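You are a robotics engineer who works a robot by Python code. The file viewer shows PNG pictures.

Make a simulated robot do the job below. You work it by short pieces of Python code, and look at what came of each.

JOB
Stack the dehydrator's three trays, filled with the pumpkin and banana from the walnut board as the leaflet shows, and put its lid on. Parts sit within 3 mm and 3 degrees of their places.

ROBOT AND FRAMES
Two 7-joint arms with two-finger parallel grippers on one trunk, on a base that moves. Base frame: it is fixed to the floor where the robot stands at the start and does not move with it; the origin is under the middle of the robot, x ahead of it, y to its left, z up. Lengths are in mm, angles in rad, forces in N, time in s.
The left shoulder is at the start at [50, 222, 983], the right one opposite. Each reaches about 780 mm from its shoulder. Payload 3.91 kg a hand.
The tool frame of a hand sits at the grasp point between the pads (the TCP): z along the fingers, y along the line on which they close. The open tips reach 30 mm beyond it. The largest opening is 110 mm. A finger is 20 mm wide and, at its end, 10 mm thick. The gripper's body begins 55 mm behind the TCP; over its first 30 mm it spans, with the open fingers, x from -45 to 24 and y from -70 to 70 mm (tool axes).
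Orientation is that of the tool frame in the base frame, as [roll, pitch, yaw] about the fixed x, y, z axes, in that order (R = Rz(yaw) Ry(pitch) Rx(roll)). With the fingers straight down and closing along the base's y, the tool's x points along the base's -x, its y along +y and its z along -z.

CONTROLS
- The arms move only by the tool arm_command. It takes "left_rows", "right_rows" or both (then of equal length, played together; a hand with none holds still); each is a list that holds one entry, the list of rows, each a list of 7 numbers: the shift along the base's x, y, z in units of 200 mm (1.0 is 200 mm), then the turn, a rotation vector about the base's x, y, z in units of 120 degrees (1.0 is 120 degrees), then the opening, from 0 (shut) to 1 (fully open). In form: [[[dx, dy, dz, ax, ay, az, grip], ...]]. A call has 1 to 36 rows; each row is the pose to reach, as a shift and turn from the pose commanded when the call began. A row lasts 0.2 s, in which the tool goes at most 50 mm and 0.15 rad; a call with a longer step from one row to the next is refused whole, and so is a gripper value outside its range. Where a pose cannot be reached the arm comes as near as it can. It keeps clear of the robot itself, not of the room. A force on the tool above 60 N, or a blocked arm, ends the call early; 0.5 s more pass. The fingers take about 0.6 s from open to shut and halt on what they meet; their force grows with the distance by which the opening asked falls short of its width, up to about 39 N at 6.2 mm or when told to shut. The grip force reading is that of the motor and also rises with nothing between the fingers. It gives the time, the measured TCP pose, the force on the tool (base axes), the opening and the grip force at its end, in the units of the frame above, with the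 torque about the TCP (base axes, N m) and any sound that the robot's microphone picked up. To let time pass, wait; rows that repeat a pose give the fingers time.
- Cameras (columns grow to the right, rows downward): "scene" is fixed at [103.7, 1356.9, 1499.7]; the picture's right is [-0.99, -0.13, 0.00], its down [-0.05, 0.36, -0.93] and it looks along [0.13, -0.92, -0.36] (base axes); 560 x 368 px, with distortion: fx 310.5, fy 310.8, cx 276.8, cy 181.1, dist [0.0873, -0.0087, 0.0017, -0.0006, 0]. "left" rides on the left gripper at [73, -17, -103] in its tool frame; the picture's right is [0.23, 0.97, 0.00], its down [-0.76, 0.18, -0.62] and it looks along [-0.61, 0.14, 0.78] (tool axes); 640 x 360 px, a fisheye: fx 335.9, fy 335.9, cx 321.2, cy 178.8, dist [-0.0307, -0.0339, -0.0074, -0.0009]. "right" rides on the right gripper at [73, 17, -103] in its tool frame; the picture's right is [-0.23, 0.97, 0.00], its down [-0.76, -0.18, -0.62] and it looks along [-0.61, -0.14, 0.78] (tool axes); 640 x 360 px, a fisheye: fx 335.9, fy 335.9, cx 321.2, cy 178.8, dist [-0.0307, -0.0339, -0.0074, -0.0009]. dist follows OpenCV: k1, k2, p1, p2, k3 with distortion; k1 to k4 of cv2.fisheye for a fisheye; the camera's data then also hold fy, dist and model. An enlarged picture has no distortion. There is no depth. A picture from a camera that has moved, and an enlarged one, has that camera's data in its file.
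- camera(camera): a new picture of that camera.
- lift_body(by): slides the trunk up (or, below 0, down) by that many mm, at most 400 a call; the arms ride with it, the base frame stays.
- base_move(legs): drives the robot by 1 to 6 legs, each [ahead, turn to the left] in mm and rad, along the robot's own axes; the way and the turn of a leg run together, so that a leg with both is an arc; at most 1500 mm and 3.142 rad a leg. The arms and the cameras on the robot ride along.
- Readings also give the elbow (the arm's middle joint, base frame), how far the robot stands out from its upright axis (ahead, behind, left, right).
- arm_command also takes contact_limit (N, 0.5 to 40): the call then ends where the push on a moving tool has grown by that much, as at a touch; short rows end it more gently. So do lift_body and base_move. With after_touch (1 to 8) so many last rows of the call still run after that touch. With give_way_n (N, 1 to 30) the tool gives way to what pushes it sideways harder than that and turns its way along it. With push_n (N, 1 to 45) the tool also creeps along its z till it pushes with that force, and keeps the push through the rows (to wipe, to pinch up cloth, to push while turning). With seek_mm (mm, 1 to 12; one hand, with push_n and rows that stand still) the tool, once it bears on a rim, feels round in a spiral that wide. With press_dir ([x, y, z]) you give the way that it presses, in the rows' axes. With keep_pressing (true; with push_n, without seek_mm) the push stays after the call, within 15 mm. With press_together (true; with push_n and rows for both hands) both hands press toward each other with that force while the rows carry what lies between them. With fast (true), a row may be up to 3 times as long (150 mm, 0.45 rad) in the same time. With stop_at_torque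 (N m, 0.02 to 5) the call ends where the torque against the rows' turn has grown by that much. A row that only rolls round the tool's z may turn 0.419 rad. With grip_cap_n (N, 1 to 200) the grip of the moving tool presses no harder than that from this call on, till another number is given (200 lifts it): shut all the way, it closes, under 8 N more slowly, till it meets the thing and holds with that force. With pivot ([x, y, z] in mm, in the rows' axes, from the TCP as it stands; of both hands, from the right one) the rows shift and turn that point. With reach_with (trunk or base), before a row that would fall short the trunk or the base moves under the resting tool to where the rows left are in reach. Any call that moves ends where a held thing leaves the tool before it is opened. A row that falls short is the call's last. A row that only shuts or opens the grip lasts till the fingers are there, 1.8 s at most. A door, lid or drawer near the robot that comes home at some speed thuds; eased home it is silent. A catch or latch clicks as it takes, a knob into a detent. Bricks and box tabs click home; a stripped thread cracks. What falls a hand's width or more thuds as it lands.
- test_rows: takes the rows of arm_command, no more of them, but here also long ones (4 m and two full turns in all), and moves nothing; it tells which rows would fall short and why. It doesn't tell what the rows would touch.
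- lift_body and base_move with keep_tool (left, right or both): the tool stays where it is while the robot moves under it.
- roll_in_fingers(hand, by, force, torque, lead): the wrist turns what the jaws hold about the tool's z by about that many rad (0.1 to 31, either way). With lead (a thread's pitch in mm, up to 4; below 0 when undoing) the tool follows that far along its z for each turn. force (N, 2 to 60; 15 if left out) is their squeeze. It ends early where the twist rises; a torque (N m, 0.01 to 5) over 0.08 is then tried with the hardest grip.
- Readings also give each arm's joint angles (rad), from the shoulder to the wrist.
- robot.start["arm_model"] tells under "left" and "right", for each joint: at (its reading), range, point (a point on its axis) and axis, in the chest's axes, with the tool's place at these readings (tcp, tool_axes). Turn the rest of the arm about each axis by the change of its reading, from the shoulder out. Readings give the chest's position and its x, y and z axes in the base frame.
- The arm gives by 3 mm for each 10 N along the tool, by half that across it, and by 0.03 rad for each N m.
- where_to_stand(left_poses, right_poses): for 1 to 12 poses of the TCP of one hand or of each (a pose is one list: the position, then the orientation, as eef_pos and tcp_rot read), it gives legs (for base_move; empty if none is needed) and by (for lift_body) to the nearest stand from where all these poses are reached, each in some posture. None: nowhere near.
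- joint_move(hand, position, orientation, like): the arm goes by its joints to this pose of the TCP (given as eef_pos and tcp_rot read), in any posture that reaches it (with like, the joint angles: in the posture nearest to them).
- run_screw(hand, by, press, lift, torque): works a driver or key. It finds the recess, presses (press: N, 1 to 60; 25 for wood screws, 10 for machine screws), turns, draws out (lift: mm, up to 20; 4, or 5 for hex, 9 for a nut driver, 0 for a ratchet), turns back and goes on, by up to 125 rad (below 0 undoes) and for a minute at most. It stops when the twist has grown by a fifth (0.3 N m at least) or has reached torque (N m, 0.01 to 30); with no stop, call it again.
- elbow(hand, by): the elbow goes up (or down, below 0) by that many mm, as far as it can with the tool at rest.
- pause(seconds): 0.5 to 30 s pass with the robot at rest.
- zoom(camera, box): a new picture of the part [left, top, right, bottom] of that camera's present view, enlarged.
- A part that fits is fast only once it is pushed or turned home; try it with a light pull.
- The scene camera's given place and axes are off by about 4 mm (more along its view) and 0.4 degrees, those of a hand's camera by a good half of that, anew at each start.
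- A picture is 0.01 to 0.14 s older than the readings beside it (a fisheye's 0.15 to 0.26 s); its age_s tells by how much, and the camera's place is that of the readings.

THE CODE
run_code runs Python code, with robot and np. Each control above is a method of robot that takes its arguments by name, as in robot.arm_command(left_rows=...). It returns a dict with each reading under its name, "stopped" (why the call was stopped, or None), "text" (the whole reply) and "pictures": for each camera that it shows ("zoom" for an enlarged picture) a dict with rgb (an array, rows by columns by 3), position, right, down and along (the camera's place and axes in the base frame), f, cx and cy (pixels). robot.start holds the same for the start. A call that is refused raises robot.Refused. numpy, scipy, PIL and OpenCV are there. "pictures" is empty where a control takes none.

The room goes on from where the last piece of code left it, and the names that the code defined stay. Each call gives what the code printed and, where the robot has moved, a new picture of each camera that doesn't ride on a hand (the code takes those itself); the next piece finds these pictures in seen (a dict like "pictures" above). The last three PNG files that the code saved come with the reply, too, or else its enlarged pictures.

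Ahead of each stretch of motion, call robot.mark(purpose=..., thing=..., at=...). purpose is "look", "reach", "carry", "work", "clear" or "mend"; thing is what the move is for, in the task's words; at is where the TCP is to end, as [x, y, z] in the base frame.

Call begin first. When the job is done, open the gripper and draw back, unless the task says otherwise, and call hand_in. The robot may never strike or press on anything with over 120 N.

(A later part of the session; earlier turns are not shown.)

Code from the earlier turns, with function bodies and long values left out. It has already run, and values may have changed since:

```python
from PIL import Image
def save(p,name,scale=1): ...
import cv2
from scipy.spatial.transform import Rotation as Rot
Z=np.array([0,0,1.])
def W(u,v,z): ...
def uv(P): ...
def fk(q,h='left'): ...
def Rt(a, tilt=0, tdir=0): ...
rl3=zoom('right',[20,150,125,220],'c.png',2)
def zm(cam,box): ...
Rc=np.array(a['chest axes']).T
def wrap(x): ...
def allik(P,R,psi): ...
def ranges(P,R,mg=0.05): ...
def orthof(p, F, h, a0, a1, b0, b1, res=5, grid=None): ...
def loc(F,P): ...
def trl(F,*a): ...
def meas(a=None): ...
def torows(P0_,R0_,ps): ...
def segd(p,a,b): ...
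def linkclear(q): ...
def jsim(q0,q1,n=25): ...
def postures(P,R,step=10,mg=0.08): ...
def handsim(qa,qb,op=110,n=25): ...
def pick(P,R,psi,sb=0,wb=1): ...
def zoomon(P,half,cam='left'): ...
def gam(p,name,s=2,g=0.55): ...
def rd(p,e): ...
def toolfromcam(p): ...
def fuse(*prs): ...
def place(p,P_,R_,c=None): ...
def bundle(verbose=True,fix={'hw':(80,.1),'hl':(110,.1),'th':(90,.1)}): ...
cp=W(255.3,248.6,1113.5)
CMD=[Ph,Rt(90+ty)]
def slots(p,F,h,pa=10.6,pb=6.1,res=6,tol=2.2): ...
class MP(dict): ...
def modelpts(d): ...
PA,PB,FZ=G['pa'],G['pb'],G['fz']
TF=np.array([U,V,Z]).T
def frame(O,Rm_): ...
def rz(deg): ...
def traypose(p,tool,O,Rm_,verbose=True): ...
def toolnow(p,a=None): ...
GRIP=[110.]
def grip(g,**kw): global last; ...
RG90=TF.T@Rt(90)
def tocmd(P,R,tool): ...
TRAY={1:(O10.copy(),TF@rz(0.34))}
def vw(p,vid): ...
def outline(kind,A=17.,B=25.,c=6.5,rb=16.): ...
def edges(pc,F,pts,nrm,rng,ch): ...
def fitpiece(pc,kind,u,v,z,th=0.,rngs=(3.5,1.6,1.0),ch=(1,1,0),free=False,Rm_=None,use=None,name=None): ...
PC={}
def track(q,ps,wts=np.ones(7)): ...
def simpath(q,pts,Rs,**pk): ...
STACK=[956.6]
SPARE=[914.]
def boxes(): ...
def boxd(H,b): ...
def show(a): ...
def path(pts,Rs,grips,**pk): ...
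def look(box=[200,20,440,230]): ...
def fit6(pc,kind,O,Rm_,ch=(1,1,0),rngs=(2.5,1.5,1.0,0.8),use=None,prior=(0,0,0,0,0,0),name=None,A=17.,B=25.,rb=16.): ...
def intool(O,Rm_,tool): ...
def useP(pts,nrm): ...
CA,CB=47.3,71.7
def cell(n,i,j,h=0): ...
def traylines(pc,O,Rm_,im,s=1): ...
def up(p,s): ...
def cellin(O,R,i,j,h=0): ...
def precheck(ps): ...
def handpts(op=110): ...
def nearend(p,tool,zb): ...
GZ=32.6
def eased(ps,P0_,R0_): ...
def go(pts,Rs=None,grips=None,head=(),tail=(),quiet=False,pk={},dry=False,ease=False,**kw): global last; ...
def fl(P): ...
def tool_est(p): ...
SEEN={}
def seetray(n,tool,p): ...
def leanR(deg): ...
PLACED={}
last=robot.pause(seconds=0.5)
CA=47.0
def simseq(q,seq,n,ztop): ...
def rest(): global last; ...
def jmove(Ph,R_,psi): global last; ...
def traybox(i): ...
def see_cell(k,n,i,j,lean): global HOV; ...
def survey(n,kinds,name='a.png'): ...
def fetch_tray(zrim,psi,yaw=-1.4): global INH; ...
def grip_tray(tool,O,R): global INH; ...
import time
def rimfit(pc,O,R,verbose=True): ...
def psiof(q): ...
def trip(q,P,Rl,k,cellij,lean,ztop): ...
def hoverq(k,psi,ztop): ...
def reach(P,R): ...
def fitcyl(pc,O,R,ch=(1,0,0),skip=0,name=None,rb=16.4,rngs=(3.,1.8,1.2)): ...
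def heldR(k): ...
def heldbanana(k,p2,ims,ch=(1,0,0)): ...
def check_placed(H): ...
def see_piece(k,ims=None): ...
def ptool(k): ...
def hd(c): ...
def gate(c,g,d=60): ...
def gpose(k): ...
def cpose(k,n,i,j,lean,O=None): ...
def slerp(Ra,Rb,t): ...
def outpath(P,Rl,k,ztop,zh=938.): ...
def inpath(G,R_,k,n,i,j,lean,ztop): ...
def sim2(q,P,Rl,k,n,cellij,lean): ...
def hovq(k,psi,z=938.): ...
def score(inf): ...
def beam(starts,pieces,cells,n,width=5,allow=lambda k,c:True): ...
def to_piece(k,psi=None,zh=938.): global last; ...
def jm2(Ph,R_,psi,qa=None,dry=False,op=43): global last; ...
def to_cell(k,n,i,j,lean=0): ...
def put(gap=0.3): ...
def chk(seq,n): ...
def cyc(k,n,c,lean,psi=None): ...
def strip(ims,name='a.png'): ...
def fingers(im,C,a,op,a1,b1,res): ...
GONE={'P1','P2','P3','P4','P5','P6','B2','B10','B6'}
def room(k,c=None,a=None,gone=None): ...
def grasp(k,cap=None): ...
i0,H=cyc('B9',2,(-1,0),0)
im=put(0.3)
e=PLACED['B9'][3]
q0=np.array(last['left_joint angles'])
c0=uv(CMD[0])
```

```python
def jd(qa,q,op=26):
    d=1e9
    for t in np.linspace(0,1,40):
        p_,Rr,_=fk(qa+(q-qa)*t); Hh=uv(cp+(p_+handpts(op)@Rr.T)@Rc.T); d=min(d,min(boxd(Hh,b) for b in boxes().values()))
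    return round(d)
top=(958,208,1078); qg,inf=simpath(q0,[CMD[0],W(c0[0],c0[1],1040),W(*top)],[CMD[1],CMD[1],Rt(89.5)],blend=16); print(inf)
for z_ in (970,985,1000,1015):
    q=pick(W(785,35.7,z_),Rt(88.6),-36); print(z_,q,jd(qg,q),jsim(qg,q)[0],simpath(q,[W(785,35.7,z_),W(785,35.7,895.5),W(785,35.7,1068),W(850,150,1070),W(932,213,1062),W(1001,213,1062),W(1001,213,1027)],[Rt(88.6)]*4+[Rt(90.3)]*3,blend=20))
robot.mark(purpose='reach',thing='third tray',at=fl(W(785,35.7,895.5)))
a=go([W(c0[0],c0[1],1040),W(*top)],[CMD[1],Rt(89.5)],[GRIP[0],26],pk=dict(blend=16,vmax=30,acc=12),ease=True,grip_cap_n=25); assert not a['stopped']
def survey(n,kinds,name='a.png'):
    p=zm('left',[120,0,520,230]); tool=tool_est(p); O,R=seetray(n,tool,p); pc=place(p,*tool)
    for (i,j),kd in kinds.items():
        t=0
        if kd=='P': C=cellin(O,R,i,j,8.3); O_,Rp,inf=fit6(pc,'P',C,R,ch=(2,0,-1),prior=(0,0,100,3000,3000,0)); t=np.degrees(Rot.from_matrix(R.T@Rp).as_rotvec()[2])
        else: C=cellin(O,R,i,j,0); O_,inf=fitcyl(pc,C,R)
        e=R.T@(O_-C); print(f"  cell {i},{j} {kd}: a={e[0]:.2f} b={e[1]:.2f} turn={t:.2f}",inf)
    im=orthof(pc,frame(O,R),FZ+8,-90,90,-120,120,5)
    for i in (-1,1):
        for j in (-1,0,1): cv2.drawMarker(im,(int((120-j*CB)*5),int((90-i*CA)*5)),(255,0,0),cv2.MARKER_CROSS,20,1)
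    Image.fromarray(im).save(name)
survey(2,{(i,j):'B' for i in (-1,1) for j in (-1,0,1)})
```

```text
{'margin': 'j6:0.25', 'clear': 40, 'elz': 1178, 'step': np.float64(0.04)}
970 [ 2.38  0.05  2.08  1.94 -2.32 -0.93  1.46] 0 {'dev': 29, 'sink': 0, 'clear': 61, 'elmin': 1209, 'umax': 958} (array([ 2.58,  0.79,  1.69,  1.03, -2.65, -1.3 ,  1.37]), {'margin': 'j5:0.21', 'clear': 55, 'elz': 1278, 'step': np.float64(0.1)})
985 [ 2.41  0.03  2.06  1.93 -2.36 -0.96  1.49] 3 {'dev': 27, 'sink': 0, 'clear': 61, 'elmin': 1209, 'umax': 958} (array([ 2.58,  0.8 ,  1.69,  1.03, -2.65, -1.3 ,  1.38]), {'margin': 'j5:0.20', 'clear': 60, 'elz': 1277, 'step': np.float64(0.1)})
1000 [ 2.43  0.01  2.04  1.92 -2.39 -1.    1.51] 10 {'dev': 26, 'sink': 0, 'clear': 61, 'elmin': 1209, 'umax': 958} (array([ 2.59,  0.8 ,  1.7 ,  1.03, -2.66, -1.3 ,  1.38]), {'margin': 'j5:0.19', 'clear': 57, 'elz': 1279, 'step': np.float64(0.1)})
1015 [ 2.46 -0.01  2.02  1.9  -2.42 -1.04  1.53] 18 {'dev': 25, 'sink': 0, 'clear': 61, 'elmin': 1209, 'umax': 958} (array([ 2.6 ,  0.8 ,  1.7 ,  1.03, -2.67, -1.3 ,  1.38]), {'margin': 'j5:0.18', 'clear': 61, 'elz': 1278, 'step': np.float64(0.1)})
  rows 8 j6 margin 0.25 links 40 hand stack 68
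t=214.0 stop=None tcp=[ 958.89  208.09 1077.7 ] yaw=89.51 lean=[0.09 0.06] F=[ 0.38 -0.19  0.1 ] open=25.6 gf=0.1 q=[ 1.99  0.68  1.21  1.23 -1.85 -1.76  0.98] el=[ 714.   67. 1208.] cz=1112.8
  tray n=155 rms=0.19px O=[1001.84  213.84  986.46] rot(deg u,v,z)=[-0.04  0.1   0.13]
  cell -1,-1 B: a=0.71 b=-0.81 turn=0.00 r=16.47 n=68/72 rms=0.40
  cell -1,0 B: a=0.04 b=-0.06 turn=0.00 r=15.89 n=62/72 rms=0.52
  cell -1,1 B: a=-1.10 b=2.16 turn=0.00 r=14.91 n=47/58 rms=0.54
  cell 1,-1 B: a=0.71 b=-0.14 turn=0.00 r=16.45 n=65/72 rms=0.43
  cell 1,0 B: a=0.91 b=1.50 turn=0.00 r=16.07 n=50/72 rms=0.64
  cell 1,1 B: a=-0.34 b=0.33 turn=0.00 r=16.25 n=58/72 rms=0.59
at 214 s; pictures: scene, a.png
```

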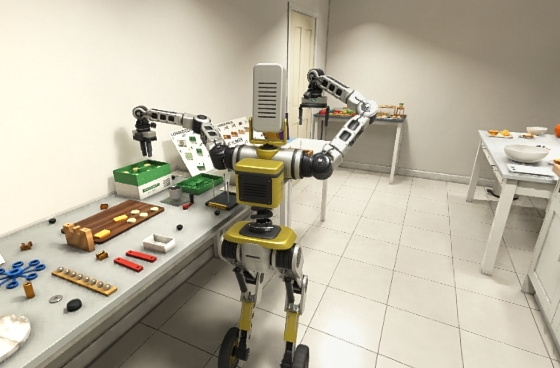

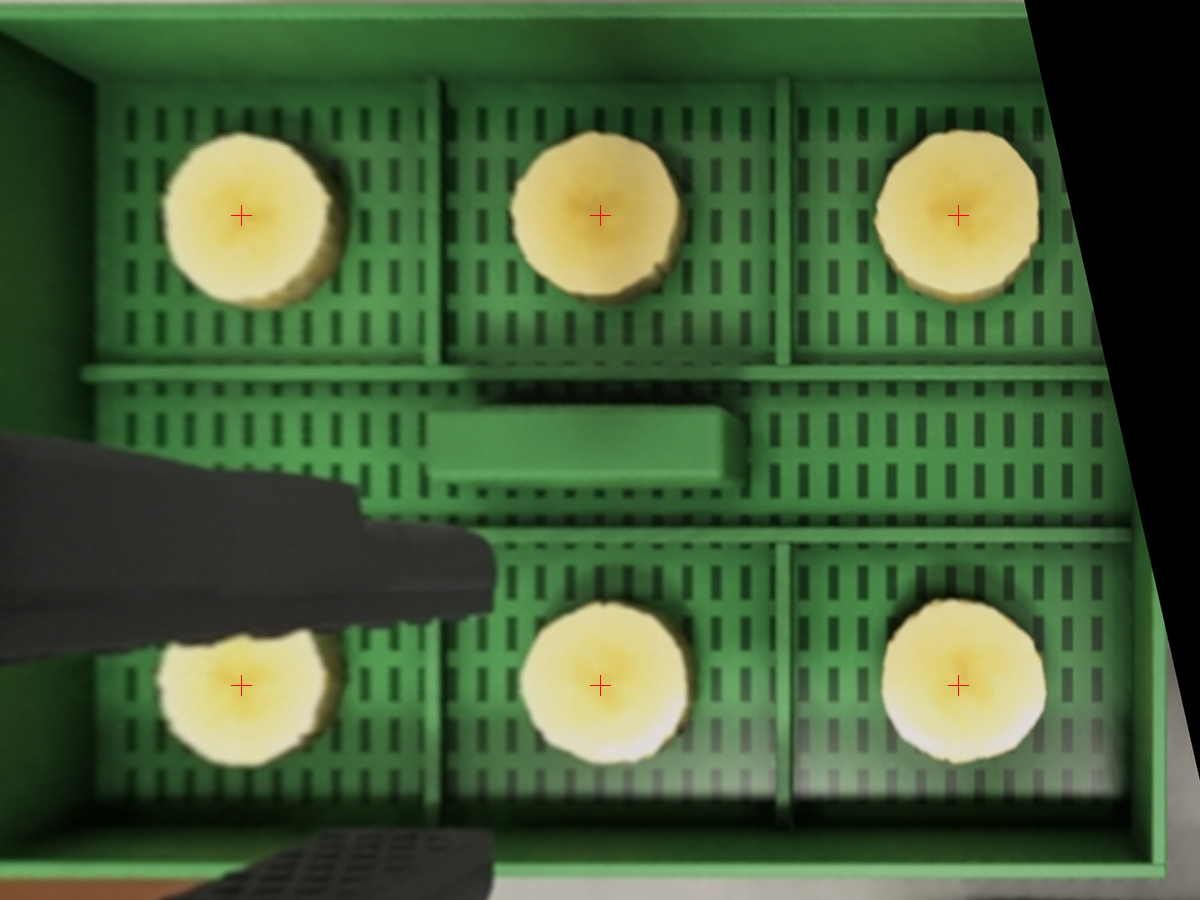

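```python
jmove(W(785,35.7,1018),Rt(88.6),-36); rest()
p=zm('left',[200,0,460,200]); tool=tool_est(p); print('tool-cmd',uv(tool[0]-CMD[0])); TRAY[0]=(W(785,35.9,884),TF@rz(-1.4))
O,R=seetray(0,tool,p)
Image.fromarray(traylines(place(p,*tool),O,R,up(p,1.5),1.5)).save('a.png')
pl3=robot.camera(camera='left')['pictures']['left']; save(pl3,'b.png',1.5)
```

```text
{'dev': 25, 'sink': 0, 'clear': 62, 'elmin': 1210, 'umax': 959} {'wall': 1018, 'leaf': 104, 'zmin': 988} boxes 16
t=216.0 stop=None tcp=[ 785.44   35.19 1017.7 ] yaw=88.54 lean=[ 0.09 -0.  ] F=[-0.04 -0.54  0.1 ] open=25.6 gf=0.0 q=[ 2.45 -0.01  2.01  1.9  -2.41 -1.05  1.52] el=[ 526.   44. 1336.] cz=1112.3
tool-cmd [ 0.5  -0.23 -0.02]
  tray n=183 rms=0.15px O=[785.24  35.39 884.03] rot(deg u,v,z)=[-0.07  0.07 -1.4 ]
at 216 s; pictures: scene, a.png, b.png
```

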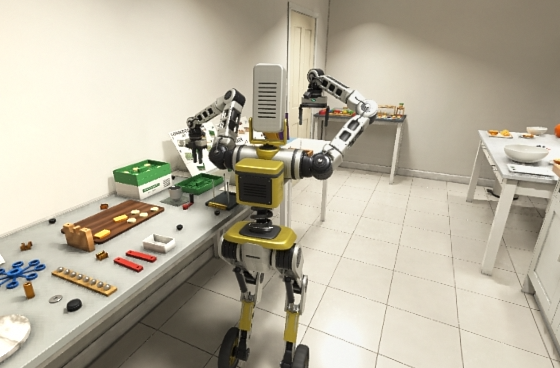

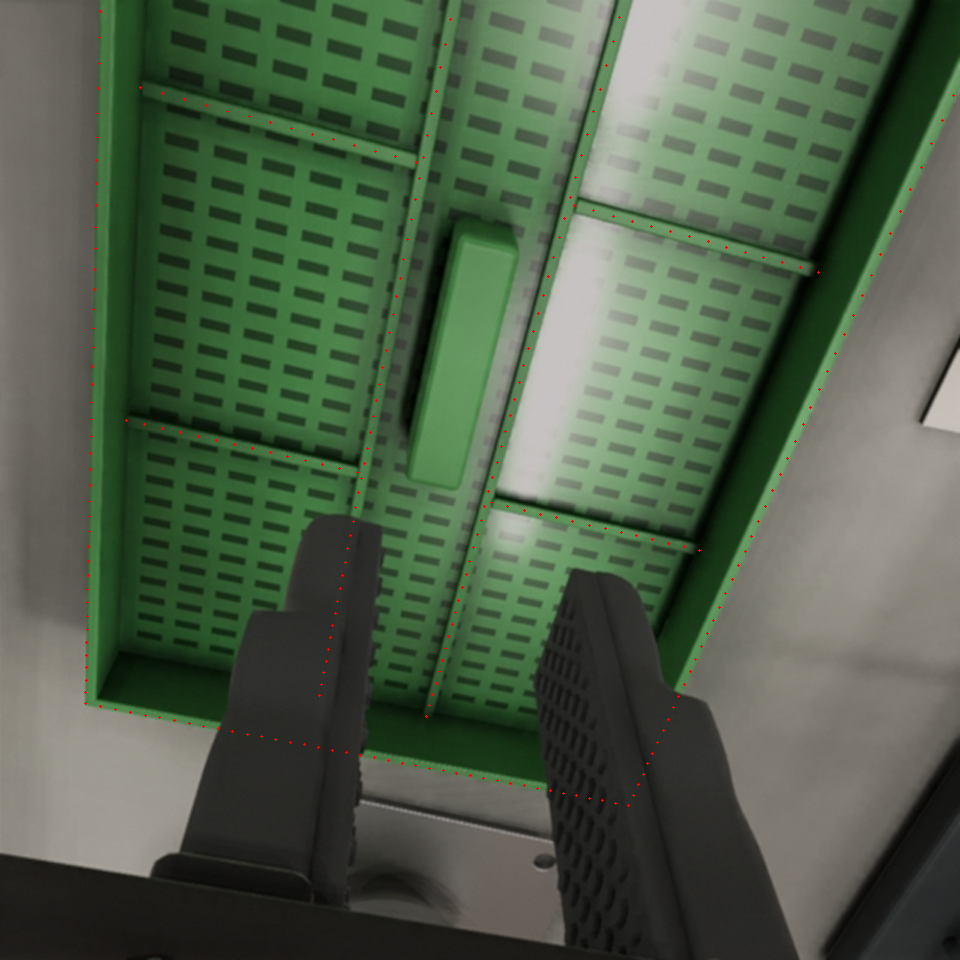

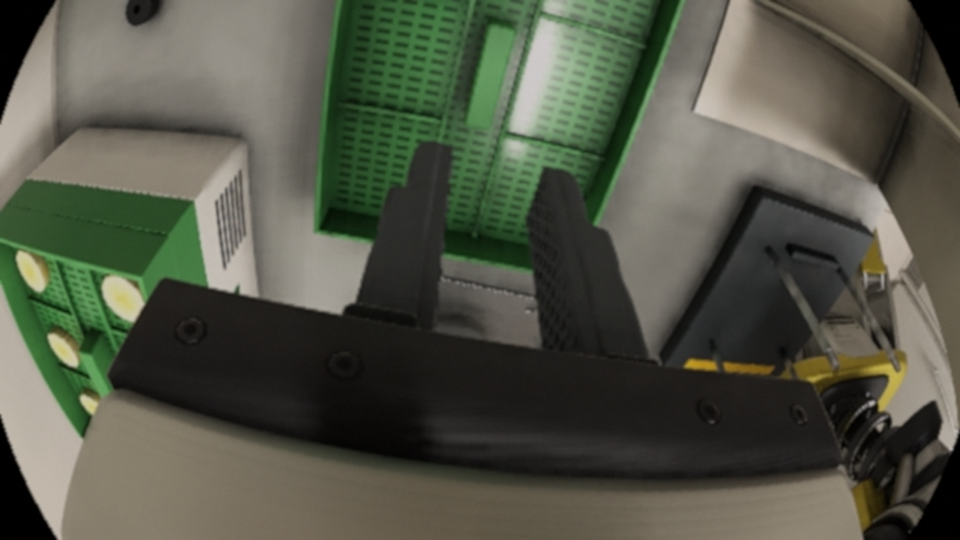

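```python
Pg,Rg=tocmd(O+Z*11.5,TF@rz(np.degrees(Rot.from_matrix(TF.T@R).as_rotvec()[2]))@RG90,tool)
a=go([Pg+Z*20,Pg],[Rg,Rg],[26,26],tail=[0],pk=dict(vmax=28,acc=8),grip_cap_n=25); assert not a['stopped'] and 12.5<a['left_opening']<14.5
p=zm('left',[140,0,500,250]); tool=tool_est(p); O8,R8=traypose(p,tool,O,R); INH=(tool[1].T@(O8-tool[0]),tool[1].T@R8)
print('  in tool',INH[0],np.degrees(Rot.from_matrix(INH[1]@RG90).as_rotvec())); assert np.abs(INH[0]-[0,0,11.5]).max()<2
save(p,'a.png')
O1,R1=TRAY[2]; Og=O1+Z*30.0; Rgoal=R1@INH[1].T; Pseat=Og-Rgoal@INH[0]; print(uv(Pseat))
c0=uv(CMD[0]); zs=uv(Pseat)[2]
go([W(c0[0],c0[1],1068),W(850,150,1070),W(932,213,zs+35)],[CMD[1],CMD[1],Rgoal],pk=dict(blend=[35,50],vmax=34,acc=9),ease=True,dry=True)
```

```text
rows 9 j3 margin 0.34 links 52 hand spare 66
t=219.2 stop=None tcp=[783.3   36.29 894.7 ] yaw=88.54 lean=[ 0.21 -0.01] F=[-0.36 -0.85 -0.1 ] open=13.7 gf=24.8 q=[ 2.28  0.18  2.23  1.95 -2.21 -0.72  1.39] el=[ 583.   18. 1296.] cz=1112.8
  tray n=169 rms=0.22px O=[784.77  36.1  884.4 ] rot(deg u,v,z)=[-0.11  0.04 -1.37]
  in tool [-0.16 -0.34 10.33] [-0.08  0.14 -0.07]
[1001.45  213.11 1026.42]
rows 18 j5 margin 0.21 links 53 hand spare 71
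[[ 784.75   35.61  899.71    0.  ]
 [ 784.75   35.61  912.15    0.  ]
 [ 784.75   35.61  932.9     0.  ]
 [ 784.75   35.61  961.92    0.  ]
 [ 784.75   35.61  994.57    0.  ]
 [ 784.75   35.61 1027.21    0.  ]
 [ 788.52   42.24 1058.16    0.  ]
 [ 803.31   68.15 1068.57    0.  ]
 [ 819.48   96.5  1069.06    0.  ]
 [ 836.4   124.41 1069.34    0.  ]
 [ 856.58  150.01 1068.62    0.  ]
 [ 879.92  172.62 1066.82    0.  ]
 [ 902.6   190.41 1064.5     0.  ]
 [ 918.93  202.96 1062.79    0.  ]
 [ 928.73  210.49 1061.77    0.  ]
 [ 931.18  212.37 1061.51    0.  ]
 [ 931.87  212.9  1061.44    0.  ]
 [ 932.    213.   1061.42    0.  ]]
at 219 s; pictures: scene, a.png
```

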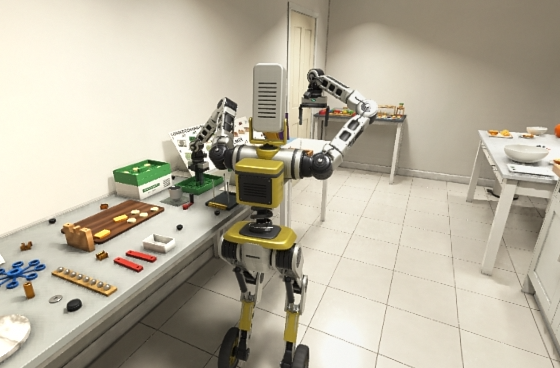

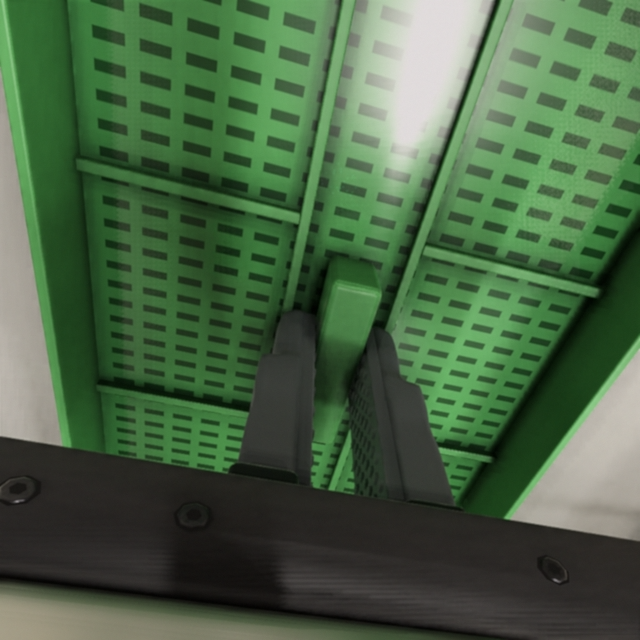

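```python
robot.mark(purpose='carry',thing='third tray',at=fl(Pseat))
a=go([W(c0[0],c0[1],1068),W(850,150,1070),W(932,213,zs+35)],[CMD[1],CMD[1],Rgoal],pk=dict(blend=[35,50],vmax=34,acc=9),ease=True); assert not a['stopped']
rest(); print(uv(last['left_ft_force']))
SPARE[0]=850.
p=zm('left',[140,0,500,250]); tool=tool_est(p); print('tool-cmd',uv(tool[0]-CMD[0]))
O8,R8=traypose(p,tool,tool[0]+tool[1]@INH[0],tool[1]@INH[1]); INH2=(tool[1].T@(O8-tool[0]),tool[1].T@R8); print(INH2[0],np.degrees(Rot.from_matrix(INH2[1]@RG90).as_rotvec()))
pz3=zm('left',[0,0,220,260]); pc=place(pz3,*tool); r1=rimfit(pc,*TRAY[2]); r2=rimfit(pc,O8,R8)
i1=orthof(pc,frame(*TRAY[2]),0,55,95,-120,120,6,grid=10); i2=orthof(pc,frame(O8,R8),0,55,95,-120,120,6,grid=10)
for im in (i1,i2):
    for b_ in (-110,110): cv2.drawMarker(im,(int((120-b_)*6),int((95-80)*6)),(255,0,0),cv2.MARKER_CROSS,30,1)
Image.fromarray(np.r_[i1,i2]).save('a.png')
pz2=zm('left',[40,0,220,200]); rimfit(place(pz2,*tool),*TRAY[2]);
```

```text
rows 18 j5 margin 0.21 links 53 hand spare 71
t=222.9 stop=None tcp=[ 932.57  212.87 1061.4 ] yaw=89.91 lean=[ 0.09 -0.11] F=[ 0.29  0.72 -1.8 ] open=13.7 gf=24.7 q=[ 2.47  0.52  1.52  1.41 -2.42 -1.32  1.14] el=[ 670.  107. 1305.] cz=1112.5
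[-0.32  0.   -2.3 ]
tool-cmd [ 0.24 -0.45 -0.13]
  tray n=169 rms=0.27px O=[ 932.58  212.67 1050.99] rot(deg u,v,z)=[-0.13  0.05  0.1 ]
[-0.12 -0.34 10.3 ] [-0.09  0.14 -0.06]
{'da': np.float64(-0.717109194911634), 'yaw': np.float64(-0.005686531519163235), 'sd': np.float64(0.09329204054800586), 'n': np.int64(52), 'db-1': (-0.1, 0.03, 16), 'db+1': (0.55, 0.52, 16)}
{'da': np.float64(-0.09250885861156505), 'yaw': np.float64(0.10487212225594114), 'sd': np.float64(0.07783762698067624), 'n': np.int64(21), 'db-1': (-0.3, 0.0, 16), 'db+1': None}
{'da': np.float64(-0.7201973220577843), 'yaw': np.float64(0.03825775270517648), 'sd': np.float64(0.03722702125524171), 'n': np.int64(44), 'db-1': None, 'db+1': (0.3, 0.07, 16)}
at 223 s; pictures: scene, a.png
```

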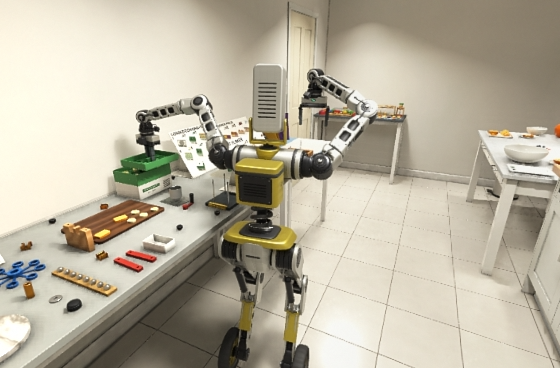

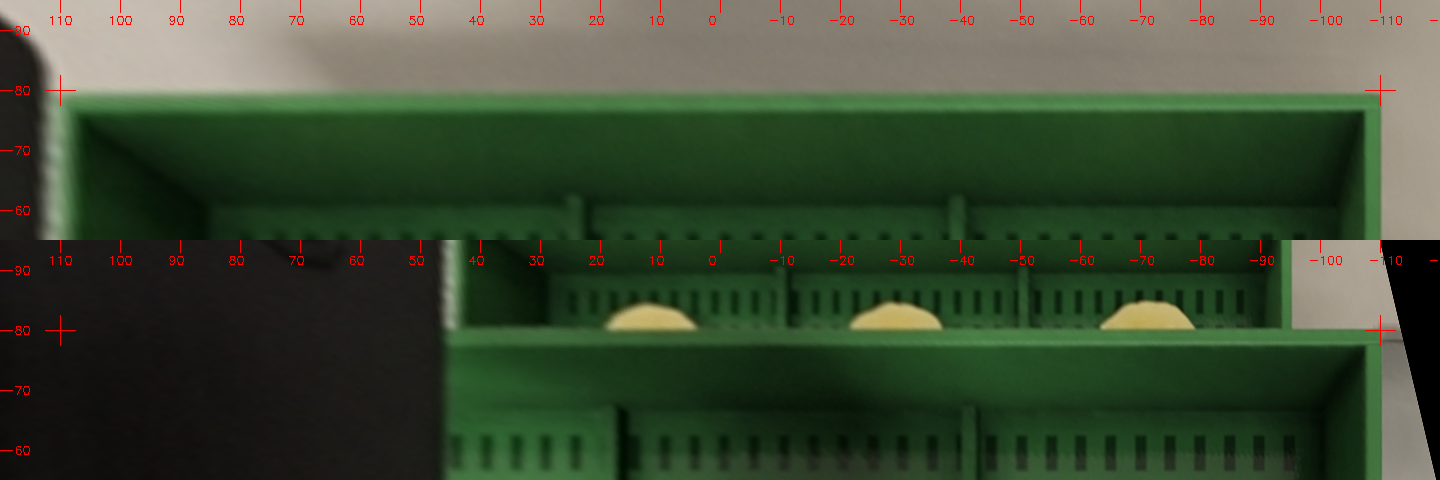

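```python
INH=INH2
Rtray=TRAY[2][1]@rz(-0.03); Ogoal=TRAY[2][0]+Rtray@np.array([-0.6,0.15,30.0])
Rreal=Rtray@INH[1].T; Preal=Ogoal-Rreal@INH[0]; Pc,Rcm=tocmd(Preal,Rreal,tool); print(uv(Pc))
a=go([Pc+Z*34,Pc+Z*12],[Rcm,Rcm],pk=dict(blend=16,vmax=20,acc=8),ease=True); assert not a['stopped']
a=go([Pc-Z*2.5],[Rcm],pk=dict(vmax=3,acc=3),contact_limit=4)
save(zm('scene',[110,138,182,200]),'a.png',2)
p=zm('left',[140,0,500,250]); t2=fuse(toolfromcam(p),meas()); O9,R9=traypose(p,t2,t2[0]+t2[1]@INH[0],t2[1]@INH[1]); print(t2[1].T@(O9-t2[0]),np.degrees(Rot.from_matrix(t2[1].T@R9@RG90).as_rotvec()))
```

```text
[1000.61  213.75 1026.53]
  rows 9 j5 margin 0.44 links 85 hand wall 56
t=225.6 stop=None tcp=[1001.38  212.49 1039.2 ] yaw=90.49 lean=[0.26 0.17] F=[ 0.32  0.31 -2.2 ] open=13.7 gf=24.5 q=[ 2.42  0.78  1.57  1.02 -2.42 -1.4   1.28] el=[ 723.  137. 1263.] cz=1111.7
  rows 6 j5 margin 0.45 links 85 hand wall 56
t=227.5 stop=stopped in row 6 (left hand): the force on the tool changed by as much as was asked; the commanded pose now lies on the row's line, as far along as the tool got tcp=[1001.52  213.37 1027.3 ] yaw=90.49 lean=[0.26 0.12] F=[-0.1  -0.03 -1.4 ] open=13.7 gf=25.0 q=[ 2.4   0.78  1.59  1.04 -2.4  -1.38  1.26] el=[ 721.  139. 1259.] cz=1111.7
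  tray n=159 rms=0.25px O=[1001.52  213.69 1016.49] rot(deg u,v,z)=[-0.05 -0.07  0.44]
[-0.13 -0.35 10.3 ] [-0.16  0.19 -0.04]
at 227 s; pictures: scene, a.png
```

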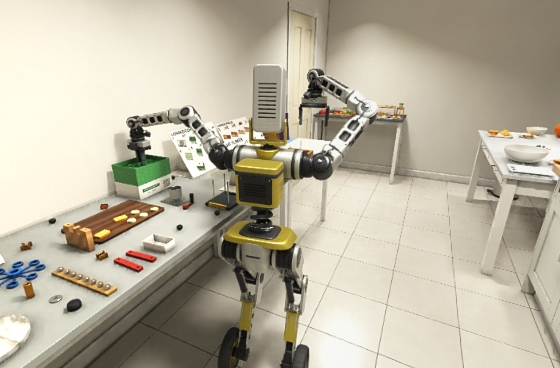

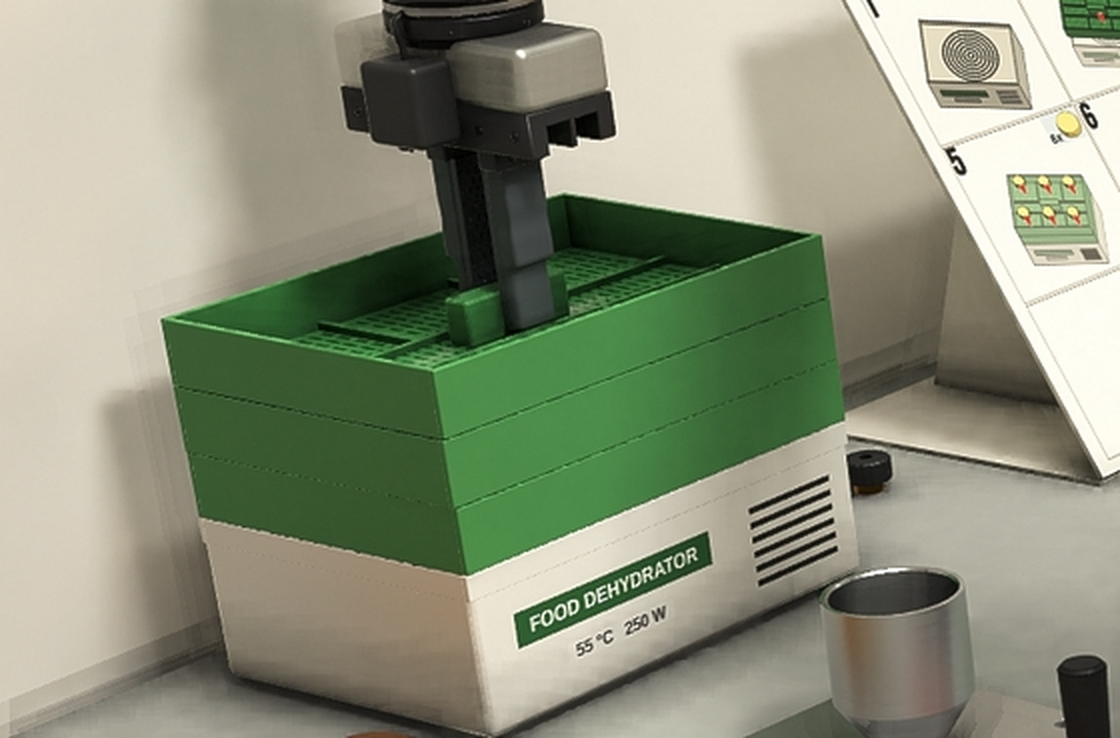

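```python
CMD[:]=[Pc.copy(),Rcm.copy()]
robot.mark(purpose='clear',thing='third tray',at=fl(Pc+Z*40))
a=grip(24)
p=zm('left',[140,0,500,250]); t2=tool_est(p); O9,R9=traypose(p,t2,Ogoal,Rtray); print('tool-cmd',uv(t2[0]-CMD[0]))
TRAY[3]=(W(1001.4,213.4,1016.2),TF@rz(0.33)); STACK[0]=1016.4
q0=np.array(last['left_joint angles']); print(q0)
for k in ('B1','B3','B4','B5'): print(k,[(a_,room(k,a=a_)) for a_ in (45,60,75,90,105,120,135)])
print(room('P7'),room('P8'))
for k in ('B1','B4'): print(k,sim2(q0,CMD[0],CMD[1],k,3,(-1,-1),0)[3])
for k in ('B1','B4','B3'):
    for psi in (-50,-58,-66,-74):
        q=[x for x in hovq(k,psi) if x[0]>0]
        if q: r_=sim2(q[0],None,None,k,3,(-1,-1),0); print(k,psi,r_[0],r_[3])
```

```text
t=228.0 stop=None tcp=[1001.64  213.31 1027.3 ] yaw=90.49 lean=[0.15 0.12] F=[-0.64 -0.31 -0.3 ] open=23.5 gf=0.1 q=[ 2.4   0.78  1.59  1.03 -2.4  -1.38  1.26] el=[ 727.  138. 1255.] cz=1111.7
  tray n=152 rms=0.27px O=[1001.47  213.85 1016.06] rot(deg u,v,z)=[-0.02  0.01  0.44]
tool-cmd [ 0.43 -0.19  0.17]
[ 2.4   0.78  1.59  1.03 -2.4  -1.38  1.26]
B1 [(45, (18.2, 'B3')), (60, (25.8, 'B3')), (75, (32.2, 'B3')), (90, (36.8, 'B4')), (105, (31.9, 'B4')), (120, (25.9, 'B3')), (135, (18.4, 'B3'))]
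B3 [(45, (11.3, 'B4')), (60, (5.9, 'B4')), (75, (5.2, 'B4')), (90, (6.3, 'B4')), (105, (4.8, 'B4')), (120, (7.3, 'B4')), (135, (13.7, 'B4'))]
B4 [(45, (11.3, 'B3')), (60, (5.9, 'B3')), (75, (5.2, 'B3')), (90, (6.3, 'B3')), (105, (4.8, 'B3')), (120, (7.3, 'B3')), (135, (10.6, 'P7'))]
B5 [(45, (6.1, 'P7')), (60, (4.2, 'P7')), (75, (5.5, 'P7')), (90, (4.0, 'P7')), (105, (5.1, 'P7')), (120, (8.4, 'P7')), (135, (13.6, 'P7'))]
(9.3, 'B5') (82.5, 'P7')
B1 (np.float64(-0.02), 'j1', 85, np.float64(0.11))
B4 (np.float64(-0.08), 'j1', 85, np.float64(0.09))
B1 -50 [ 2.08  0.53  1.55  1.29 -2.06 -1.47  1.19] (np.float64(0.38), 'j4', 63, np.float64(0.08))
B1 -58 [ 2.    0.54  1.5   1.29 -1.97 -1.53  1.16] (np.float64(0.38), 'j4', 51, np.float64(0.08))
B1 -66 [ 1.92  0.54  1.44  1.29 -1.87 -1.6   1.13] (np.float64(0.34), 'j6', 37, np.float64(0.08))
B1 -74 [ 1.82  0.56  1.38  1.29 -1.76 -1.68  1.11] (np.float64(0.26), 'j6', 24, np.float64(0.08))
B4 -50 [ 2.1   0.53  1.56  1.29 -2.08 -1.45  1.19] (np.float64(0.31), 'j1', 66, np.float64(0.06))
B4 -58 [ 2.01  0.53  1.5   1.29 -1.98 -1.52  1.16] (np.float64(0.42), 'j6', 52, np.float64(0.06))
B4 -66 [ 1.92  0.54  1.44  1.29 -1.87 -1.6   1.13] (np.float64(0.34), 'j6', 37, np.float64(0.06))
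B4 -74 [ 1.81  0.56  1.37  1.29 -1.75 -1.69  1.11] (np.float64(0.25), 'j6', 22, np.float64(0.07))
B3 -50 [ 2.09  0.53  1.56  1.29 -2.07 -1.46  1.19] (np.float64(0.26), 'j1', 65, np.float64(0.07))
B3 -58 [ 2.02  0.53  1.51  1.29 -1.98 -1.52  1.16] (np.float64(0.42), 'j6', 53, np.float64(0.07))
B3 -66 [ 1.93  0.54  1.45  1.29 -1.88 -1.59  1.13] (np.float64(0.35), 'j6', 39, np.float64(0.07))
B3 -74 [ 1.83  0.56  1.38  1.29 -1.77 -1.68  1.11] (np.float64(0.26), 'j6', 24, np.float64(0.07))
at 228 s; pictures: scene, 483_zoom.png
```

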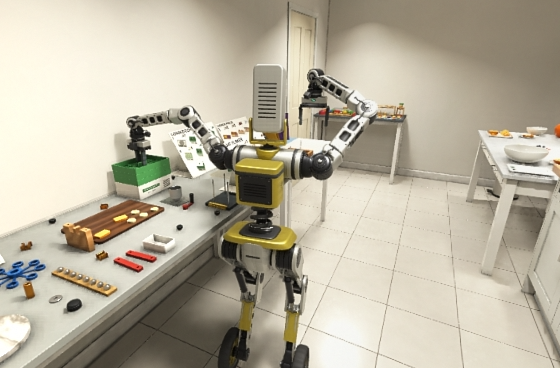

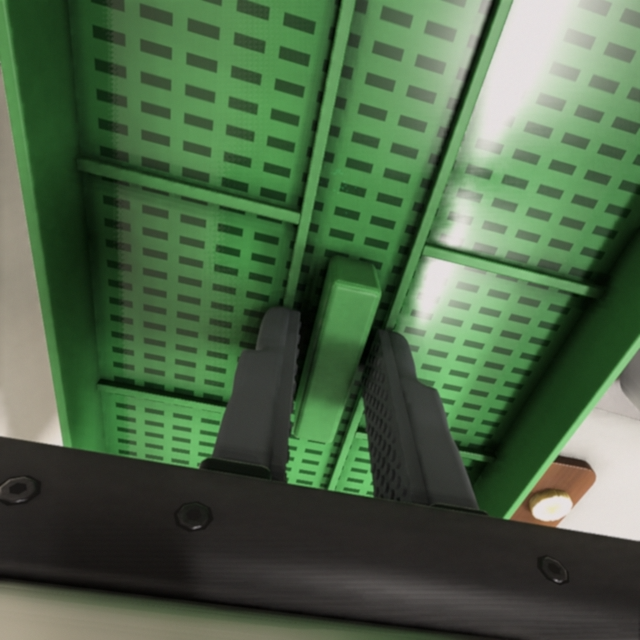

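```python
PC['B4'][2]=-45.
_sp2=see_piece
def see_piece(k,ims=None):
    s=_sp2(k)
    if k[0]=='B': SEEN[k]=(s[0],s[1],float(PC[k][2]),s[3],s[4])
    return SEEN[k]
cells3=[((1,-1),4.5),((1,0),3),((1,1),3.5),((-1,0),0),((-1,1),0),((-1,-1),0)]
def beam3(starts,width=6):
    B=starts
    while True:
        new=[]
        for sc,q,P,Rl,seq in B:
            done=[s[0] for s in seq]
            for k in ('B1','B3','B4','B5','P7','P8'):
                if k in done or room(k,gone=GONE|set(done))[0]<8: continue
                for c,l in cells3:
                    if c in [s[1] for s in seq] or (k[0]=='P')!=(c[1]==0): continue
                    q2,P2,R2,inf=sim2(q,P,Rl,k,3,c,l); new.append((min(sc,score(inf)),q2,P2,R2,seq+[(k,c,l,tuple(float(x) if not isinstance(x,str) else x for x in inf))]))
        if not new: return B
        new.sort(key=lambda x:-(x[0]+0.2*score(x[4][-1][3]))); B=new[:width]
t0=time.time()
for k,psi in (('B1',-58),('B1',-66)):
    q=[x for x in hovq(k,psi) if x[0]>0][0]; q2,P2,R2,inf=sim2(q,None,None,k,3,(-1,-1),0)
    res=beam3([(score(inf),q2,P2,R2,[(k,(-1,-1),0,inf)])],4); print(k,psi)
    for r in res[:2]: print(round(r[0],2),r[1]); [print('    ',s) for s in r[4]]
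print(time.time()-t0)
```

```text
B1 -58
-0.93 [ 2.11  0.97  1.41  0.71 -1.97 -1.56  1.28]
     ('B1', (-1, -1), 0, (np.float64(0.38), 'j4', 51, np.float64(0.08)))
     ('B4', (-1, 1), 0, (0.31, 'j1', 85.0, 0.08))
     ('B3', (1, 1), 3.5, (0.4, 'j6', 85.0, 0.15))
     ('P7', (-1, 0), 0, (0.28, 'j1', 71.0, 0.12))
     ('B5', (1, -1), 4.5, (0.32, 'j1', 85.0, 0.14))
     ('P8', (1, 0), 3, (-0.93, 'j1', 85.0, 0.54))
-0.94 [ 3.84  2.14 -2.05  1.35 -0.43 -2.43  1.35]
     ('B1', (-1, -1), 0, (np.float64(0.38), 'j4', 51, np.float64(0.08)))
     ('B4', (-1, 1), 0, (0.31, 'j1', 85.0, 0.08))
     ('B3', (1, 1), 3.5, (0.4, 'j6', 85.0, 0.15))
     ('P7', (1, 0), 3, (0.28, 'j1', 85.0, 0.12))
     ('B5', (1, -1), 4.5, (0.31, 'j1', 85.0, 0.14))
     ('P8', (-1, 0), 0, (-0.94, 'j1', 41.0, 0.52))
B1 -66
0.16 [ 2.09  0.97  1.4   0.71 -1.94 -1.57  1.28]
     ('B1', (-1, -1), 0, (np.float64(0.34), 'j6', 37, np.float64(0.08)))
     ('B4', (1, 1), 3.5, (0.33, 'j6', 85.0, 0.11))
     ('P7', (-1, 0), 0, (0.34, 'j6', 59.0, 0.12))
     ('B3', (-1, 1), 0, (0.35, 'j6', 85.0, 0.07))
     ('B5', (1, -1), 4.5, (0.36, 'j6', 79.0, 0.14))
     ('P8', (1, 0), 3, (0.16, 'j6', 85.0, 0.13))
0.16 [ 2.09  0.97  1.4   0.71 -1.94 -1.57  1.28]
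     ('B1', (-1, -1), 0, (np.float64(0.34), 'j6', 37, np.float64(0.08)))
     ('B4', (-1, 1), 0, (0.33, 'j6', 85.0, 0.09))
     ('P7', (-1, 0), 0, (0.37, 'j6', 59.0, 0.07))
     ('B5', (1, -1), 4.5, (0.35, 'j6', 79.0, 0.14))
     ('B3', (1, 1), 3.5, (0.35, 'j6', 85.0, 0.16))
     ('P8', (1, 0), 3, (0.16, 'j6', 85.0, 0.13))
44.40886402130127
at 228 s; pictures: none, as the robot has not moved
```

```python
t0=time.time()
for k,psi,c,l in (('P8',-106,(1,0),3),('P8',-111,(1,0),3),('P8',-111,(-1,0),0)):
    q=[x for x in hovq(k,psi) if x[0]>0][0]; q2,P2,R2,inf=sim2(q,None,None,k,3,c,l)
    res=beam3([(score(inf),q2,P2,R2,[(k,c,l,inf)])],3); print(k,psi)
    for r in res[:2]: print(round(r[0],2),r[1]); [print('    ',s) for s in r[4]]
pts,Rs,bl=outpath(CMD[0],CMD[1],'P8',STACK[0]); print([uv(p) for p in pts])
qg,inf=simpath(q0,[CMD[0]]+pts[:2],[CMD[1]]+Rs[:2],blend=16); print(qg,inf)
jm2(pts[2],Rs[2],-110,qa=qg,dry=True)
print(time.time()-t0)
```

```text
P8 -106
0.08 [ 1.82  0.56  1.37  1.29 -1.75 -1.69  1.11]
     ('P8', (1, 0), 3, (np.float64(0.26), 'j6', 85, np.float64(0.11)))
     ('B4', (1, -1), 4.5, (0.3, 'j6', 73.0, 0.12))
     ('B3', (-1, 1), 0, (0.29, 'j6', 78.0, 0.16))
     ('P7', (-1, 0), 0, (0.28, 'j6', 47.0, 0.08))
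     ('B5', (1, 1), 3.5, (0.27, 'j6', 85.0, 0.14))
     ('B1', (-1, -1), 0, (0.25, 'j6', 23.0, 0.17))
0.06 [ 1.81  0.56  1.37  1.29 -1.74 -1.7   1.11]
     ('P8', (1, 0), 3, (np.float64(0.26), 'j6', 85, np.float64(0.11)))
     ('B4', (1, -1), 4.5, (0.3, 'j6', 73.0, 0.12))
     ('B3', (-1, 1), 0, (0.29, 'j6', 78.0, 0.16))
     ('P7', (-1, 0), 0, (0.28, 'j6', 47.0, 0.08))
     ('B1', (1, 1), 3.5, (0.27, 'j6', 83.0, 0.16))
     ('B5', (-1, -1), 0, (0.24, 'j6', 21.0, 0.14))
P8 -111
0.21 [ 1.92  0.54  1.44  1.29 -1.87 -1.6   1.13]
     ('P8', (1, 0), 3, (np.float64(0.21), 'j6', 85, np.float64(0.11)))
     ('B4', (1, 1), 3.5, (0.33, 'j6', 85.0, 0.12))
     ('P7', (-1, 0), 0, (0.34, 'j6', 59.0, 0.12))
     ('B3', (-1, 1), 0, (0.35, 'j6', 85.0, 0.07))
     ('B5', (1, -1), 4.5, (0.36, 'j6', 78.0, 0.14))
     ('B1', (-1, -1), 0, (0.34, 'j6', 37.0, 0.17))
0.21 [ 1.91  0.54  1.44  1.29 -1.86 -1.6   1.13]
     ('P8', (1, 0), 3, (np.float64(0.21), 'j6', 85, np.float64(0.11)))
     ('B4', (1, 1), 3.5, (0.33, 'j6', 85.0, 0.12))
     ('P7', (-1, 0), 0, (0.34, 'j6', 59.0, 0.12))
     ('B1', (-1, 1), 0, (0.35, 'j6', 85.0, 0.09))
     ('B5', (1, -1), 4.5, (0.36, 'j6', 78.0, 0.14))
     ('B3', (-1, -1), 0, (0.34, 'j6', 36.0, 0.16))
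P8 -111
0.21 [ 1.94  0.54  1.45  1.29 -1.89 -1.59  1.13]
     ('P8', (-1, 0), 0, (np.float64(0.21), 'j6', 61, np.float64(0.11)))
     ('B1', (-1, 1), 0, (0.37, 'j6', 85.0, 0.09))
     ('B4', (1, 1), 3.5, (0.36, 'j6', 85.0, 0.11))
     ('P7', (1, 0), 3, (0.34, 'j6', 85.0, 0.12))
     ('B5', (1, -1), 4.5, (0.34, 'j6', 80.0, 0.14))
     ('B3', (-1, -1), 0, (0.35, 'j6', 40.0, 0.16))
0.21 [ 1.93  0.54  1.45  1.29 -1.88 -1.59  1.13]
     ('P8', (-1, 0), 0, (np.float64(0.21), 'j6', 61, np.float64(0.11)))
     ('B1', (-1, 1), 0, (0.37, 'j6', 85.0, 0.09))
     ('P7', (1, 0), 3, (0.35, 'j6', 85.0, 0.12))
     ('B4', (1, 1), 3.5, (0.34, 'j6', 85.0, 0.12))
     ('B5', (1, -1), 4.5, (0.34, 'j6', 80.0, 0.14))
     ('B3', (-1, -1), 0, (0.35, 'j6', 39.0, 0.16))
[array([1000.61,  213.75, 1068.4 ]), array([ 906.74,  385.42, 1064.4 ]), array([770. , 635.5, 938. ])]
[ 2.76  0.7   1.13  1.41 -2.48 -1.3   0.82] {'margin': 'j1:0.20', 'clear': 85, 'elz': 1260, 'step': np.float64(0.05)}
   [ 2.31  1.84  0.54  1.28 -1.31 -1.8   0.05] {'dev': 50, 'sink': 3, 'clear': 83, 'elmin': 1067, 'umax': 907} {'wall': 966, 'leaf': 340, 'zmin': 904} boxes 45
[[ 907.  385. 1064.]
 [ 899.  408. 1030.]
 [ 888.  434. 1001.]
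 [ 875.  464.  977.]
 [ 860.  497.  958.]
 [ 842.  531.  945.]
 [ 821.  567.  937.]
 [ 797.  602.  935.]
 [ 770.  636.  938.]]
62.495656967163086
at 228 s; pictures: none, as the robot has not moved
```

```python
def see_cell(k,n,i,j,lean):
    global HOV
    p=zm('left',traybox(i)); tool=tool_est(p); O,R=seetray(n,tool,p); print('  true-cmd',uv(tool[0]-(O-TRAY[n][0])-CMD[0]))
    p2=zm('left',[260,70,400,190]); ims=[]
    if k[0]=='P':
        x,ang,sd=nearend(p2,tool,GZ); held=np.array([x,0,GZ]); print(f'  held x={x:.2f} ang={ang:.2f} sd={sd:.2f}'); assert abs(x)<3 and abs(ang)<2.5
        O_,Rp,inf=fit6(place(p2,*tool),'P',tool[0]+tool[1]@np.array([x,0,GZ-8.3]),tool[1]@RG90.T,name=ims,use=useP,ch=(2,0,-1),prior=(0,0,100,0,0,0)); print('  ',inf,intool(O_,Rp,tool))
        held[0]=0.5*(x+intool(O_,Rp,tool)[0][0])
    else:
        held=heldbanana(k,p2,ims)
    HOV=dict(k=k,n=n,i=i,j=j,lean=lean,tool=tool,O=O,R=R,held=held,im=ims[0],p=p)
    return HOV
ZT=869.7
to_piece('P8',psi=-109)
strip([SEEN['P8'][4]]); print(room('P8',SEEN['P8'][:2],90+SEEN['P8'][2]))
print(sim2(np.array(last['left_joint angles']),None,None,'P8',3,(-1,0),0))
```

```text
rows 9 j1 margin 0.20 links 85 hand wall 56
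t=230.2 stop=None tcp=[ 906.4   385.96 1064.5 ] yaw=91.29 lean=[0.2  0.18] F=[-0.57  0.13 -0.7 ] open=42.6 gf=0.1 q=[ 2.59  0.77  1.07  1.41 -2.29 -1.4   0.7 ] el=[ 715.  169. 1288.] cz=1112.0
   [ 2.29  1.83  0.58  1.28 -1.32 -1.79  0.05] {'dev': 39, 'sink': 0, 'clear': 83, 'elmin': 1069, 'umax': 906} {'wall': 966, 'leaf': 340, 'zmin': 908} boxes 45
t=232.8 stop=None tcp=[770.46 635.02 937.9 ] yaw=93.18 lean=[-0.09  0.05] F=[-0.22 -0.28  0.  ] open=42.6 gf=0.0 q=[ 2.24  1.81  0.66  1.28 -1.35 -1.77  0.04] el=[ 754.  351. 1076.] cz=1114.0
  tool-cmd [-0.   -0.38 -0.43]
  P8 at 770.70 634.04 3.10 {'n': 58, 'of': 58, 'rms': 0.04, 'grow': array([0.05, 0.  ])}
(80.9, 'P7')
(array([ 1.93,  0.66,  1.37,  1.35, -1.85, -1.61,  0.95]), array([ 973.87,  -88.83, 1023.49]), array([[-0.3 , -0.95,  0.  ],
       [-0.95,  0.3 ,  0.  ],
       [ 0.  ,  0.  , -1.  ]]), (np.float64(0.26), 'j6', 53, np.float64(0.08)))
at 233 s; pictures: scene, a.png
```

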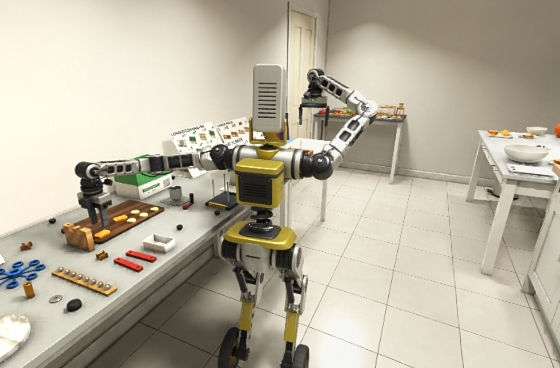

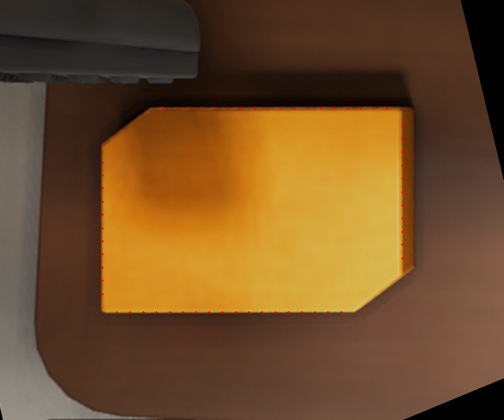

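```python
grasp('P8'); H=to_cell('P8',3,-1,0,0)
strip([H['im']]); Image.fromarray(traylines(place(H['p'],*H['tool']),H['O'],H['R'],up(H['p'],1.2),1.2)).save('b.png')
im=Image.fromarray(np.asarray(rl3['rgb']).astype(np.uint8)).rotate(180).crop((330,250,560,450)).resize((920,800),Image.LANCZOS); im.save('c.png')
```

```text
room (80.9, 'P7')
  rows 6 j6 margin 0.25 links 83 hand block 18
t=235.5 stop=None tcp=[770.79 633.98 892.5 ] yaw=93.18 lean=[-0.09  0.05] F=[ 0.01  0.63 -0.1 ] open=33.7 gf=4.5 q=[ 2.39  1.81  0.62  1.28 -1.36 -1.65  0.05] el=[ 753.  346. 1066.] cz=1113.6
  rows 16 j6 margin 0.25 links 66 hand block 22
t=239.2 stop=None tcp=[ 954.01  212.51 1055.1 ] yaw=90.37 lean=[ 0.15 -0.17] F=[-0.37  0.83  0.2 ] open=33.7 gf=5.0 q=[ 1.99  0.66  1.28  1.3  -1.87 -1.68  0.97] el=[ 709.   66. 1206.] cz=1113.6
  tray n=171 rms=0.15px O=[1001.24  213.37 1016.05] rot(deg u,v,z)=[0.   0.06 0.38]
  true-cmd [-0.04 -0.2  -0.31]
  held x=-0.93 ang=0.48 sd=0.03
   n=40/40 rms=0.12 (array([-0.91,  0.  , 24.3 ]), array([0.7 , 0.1 , 0.32]))
at 240 s; pictures: scene, a.png, b.png, c.png
```

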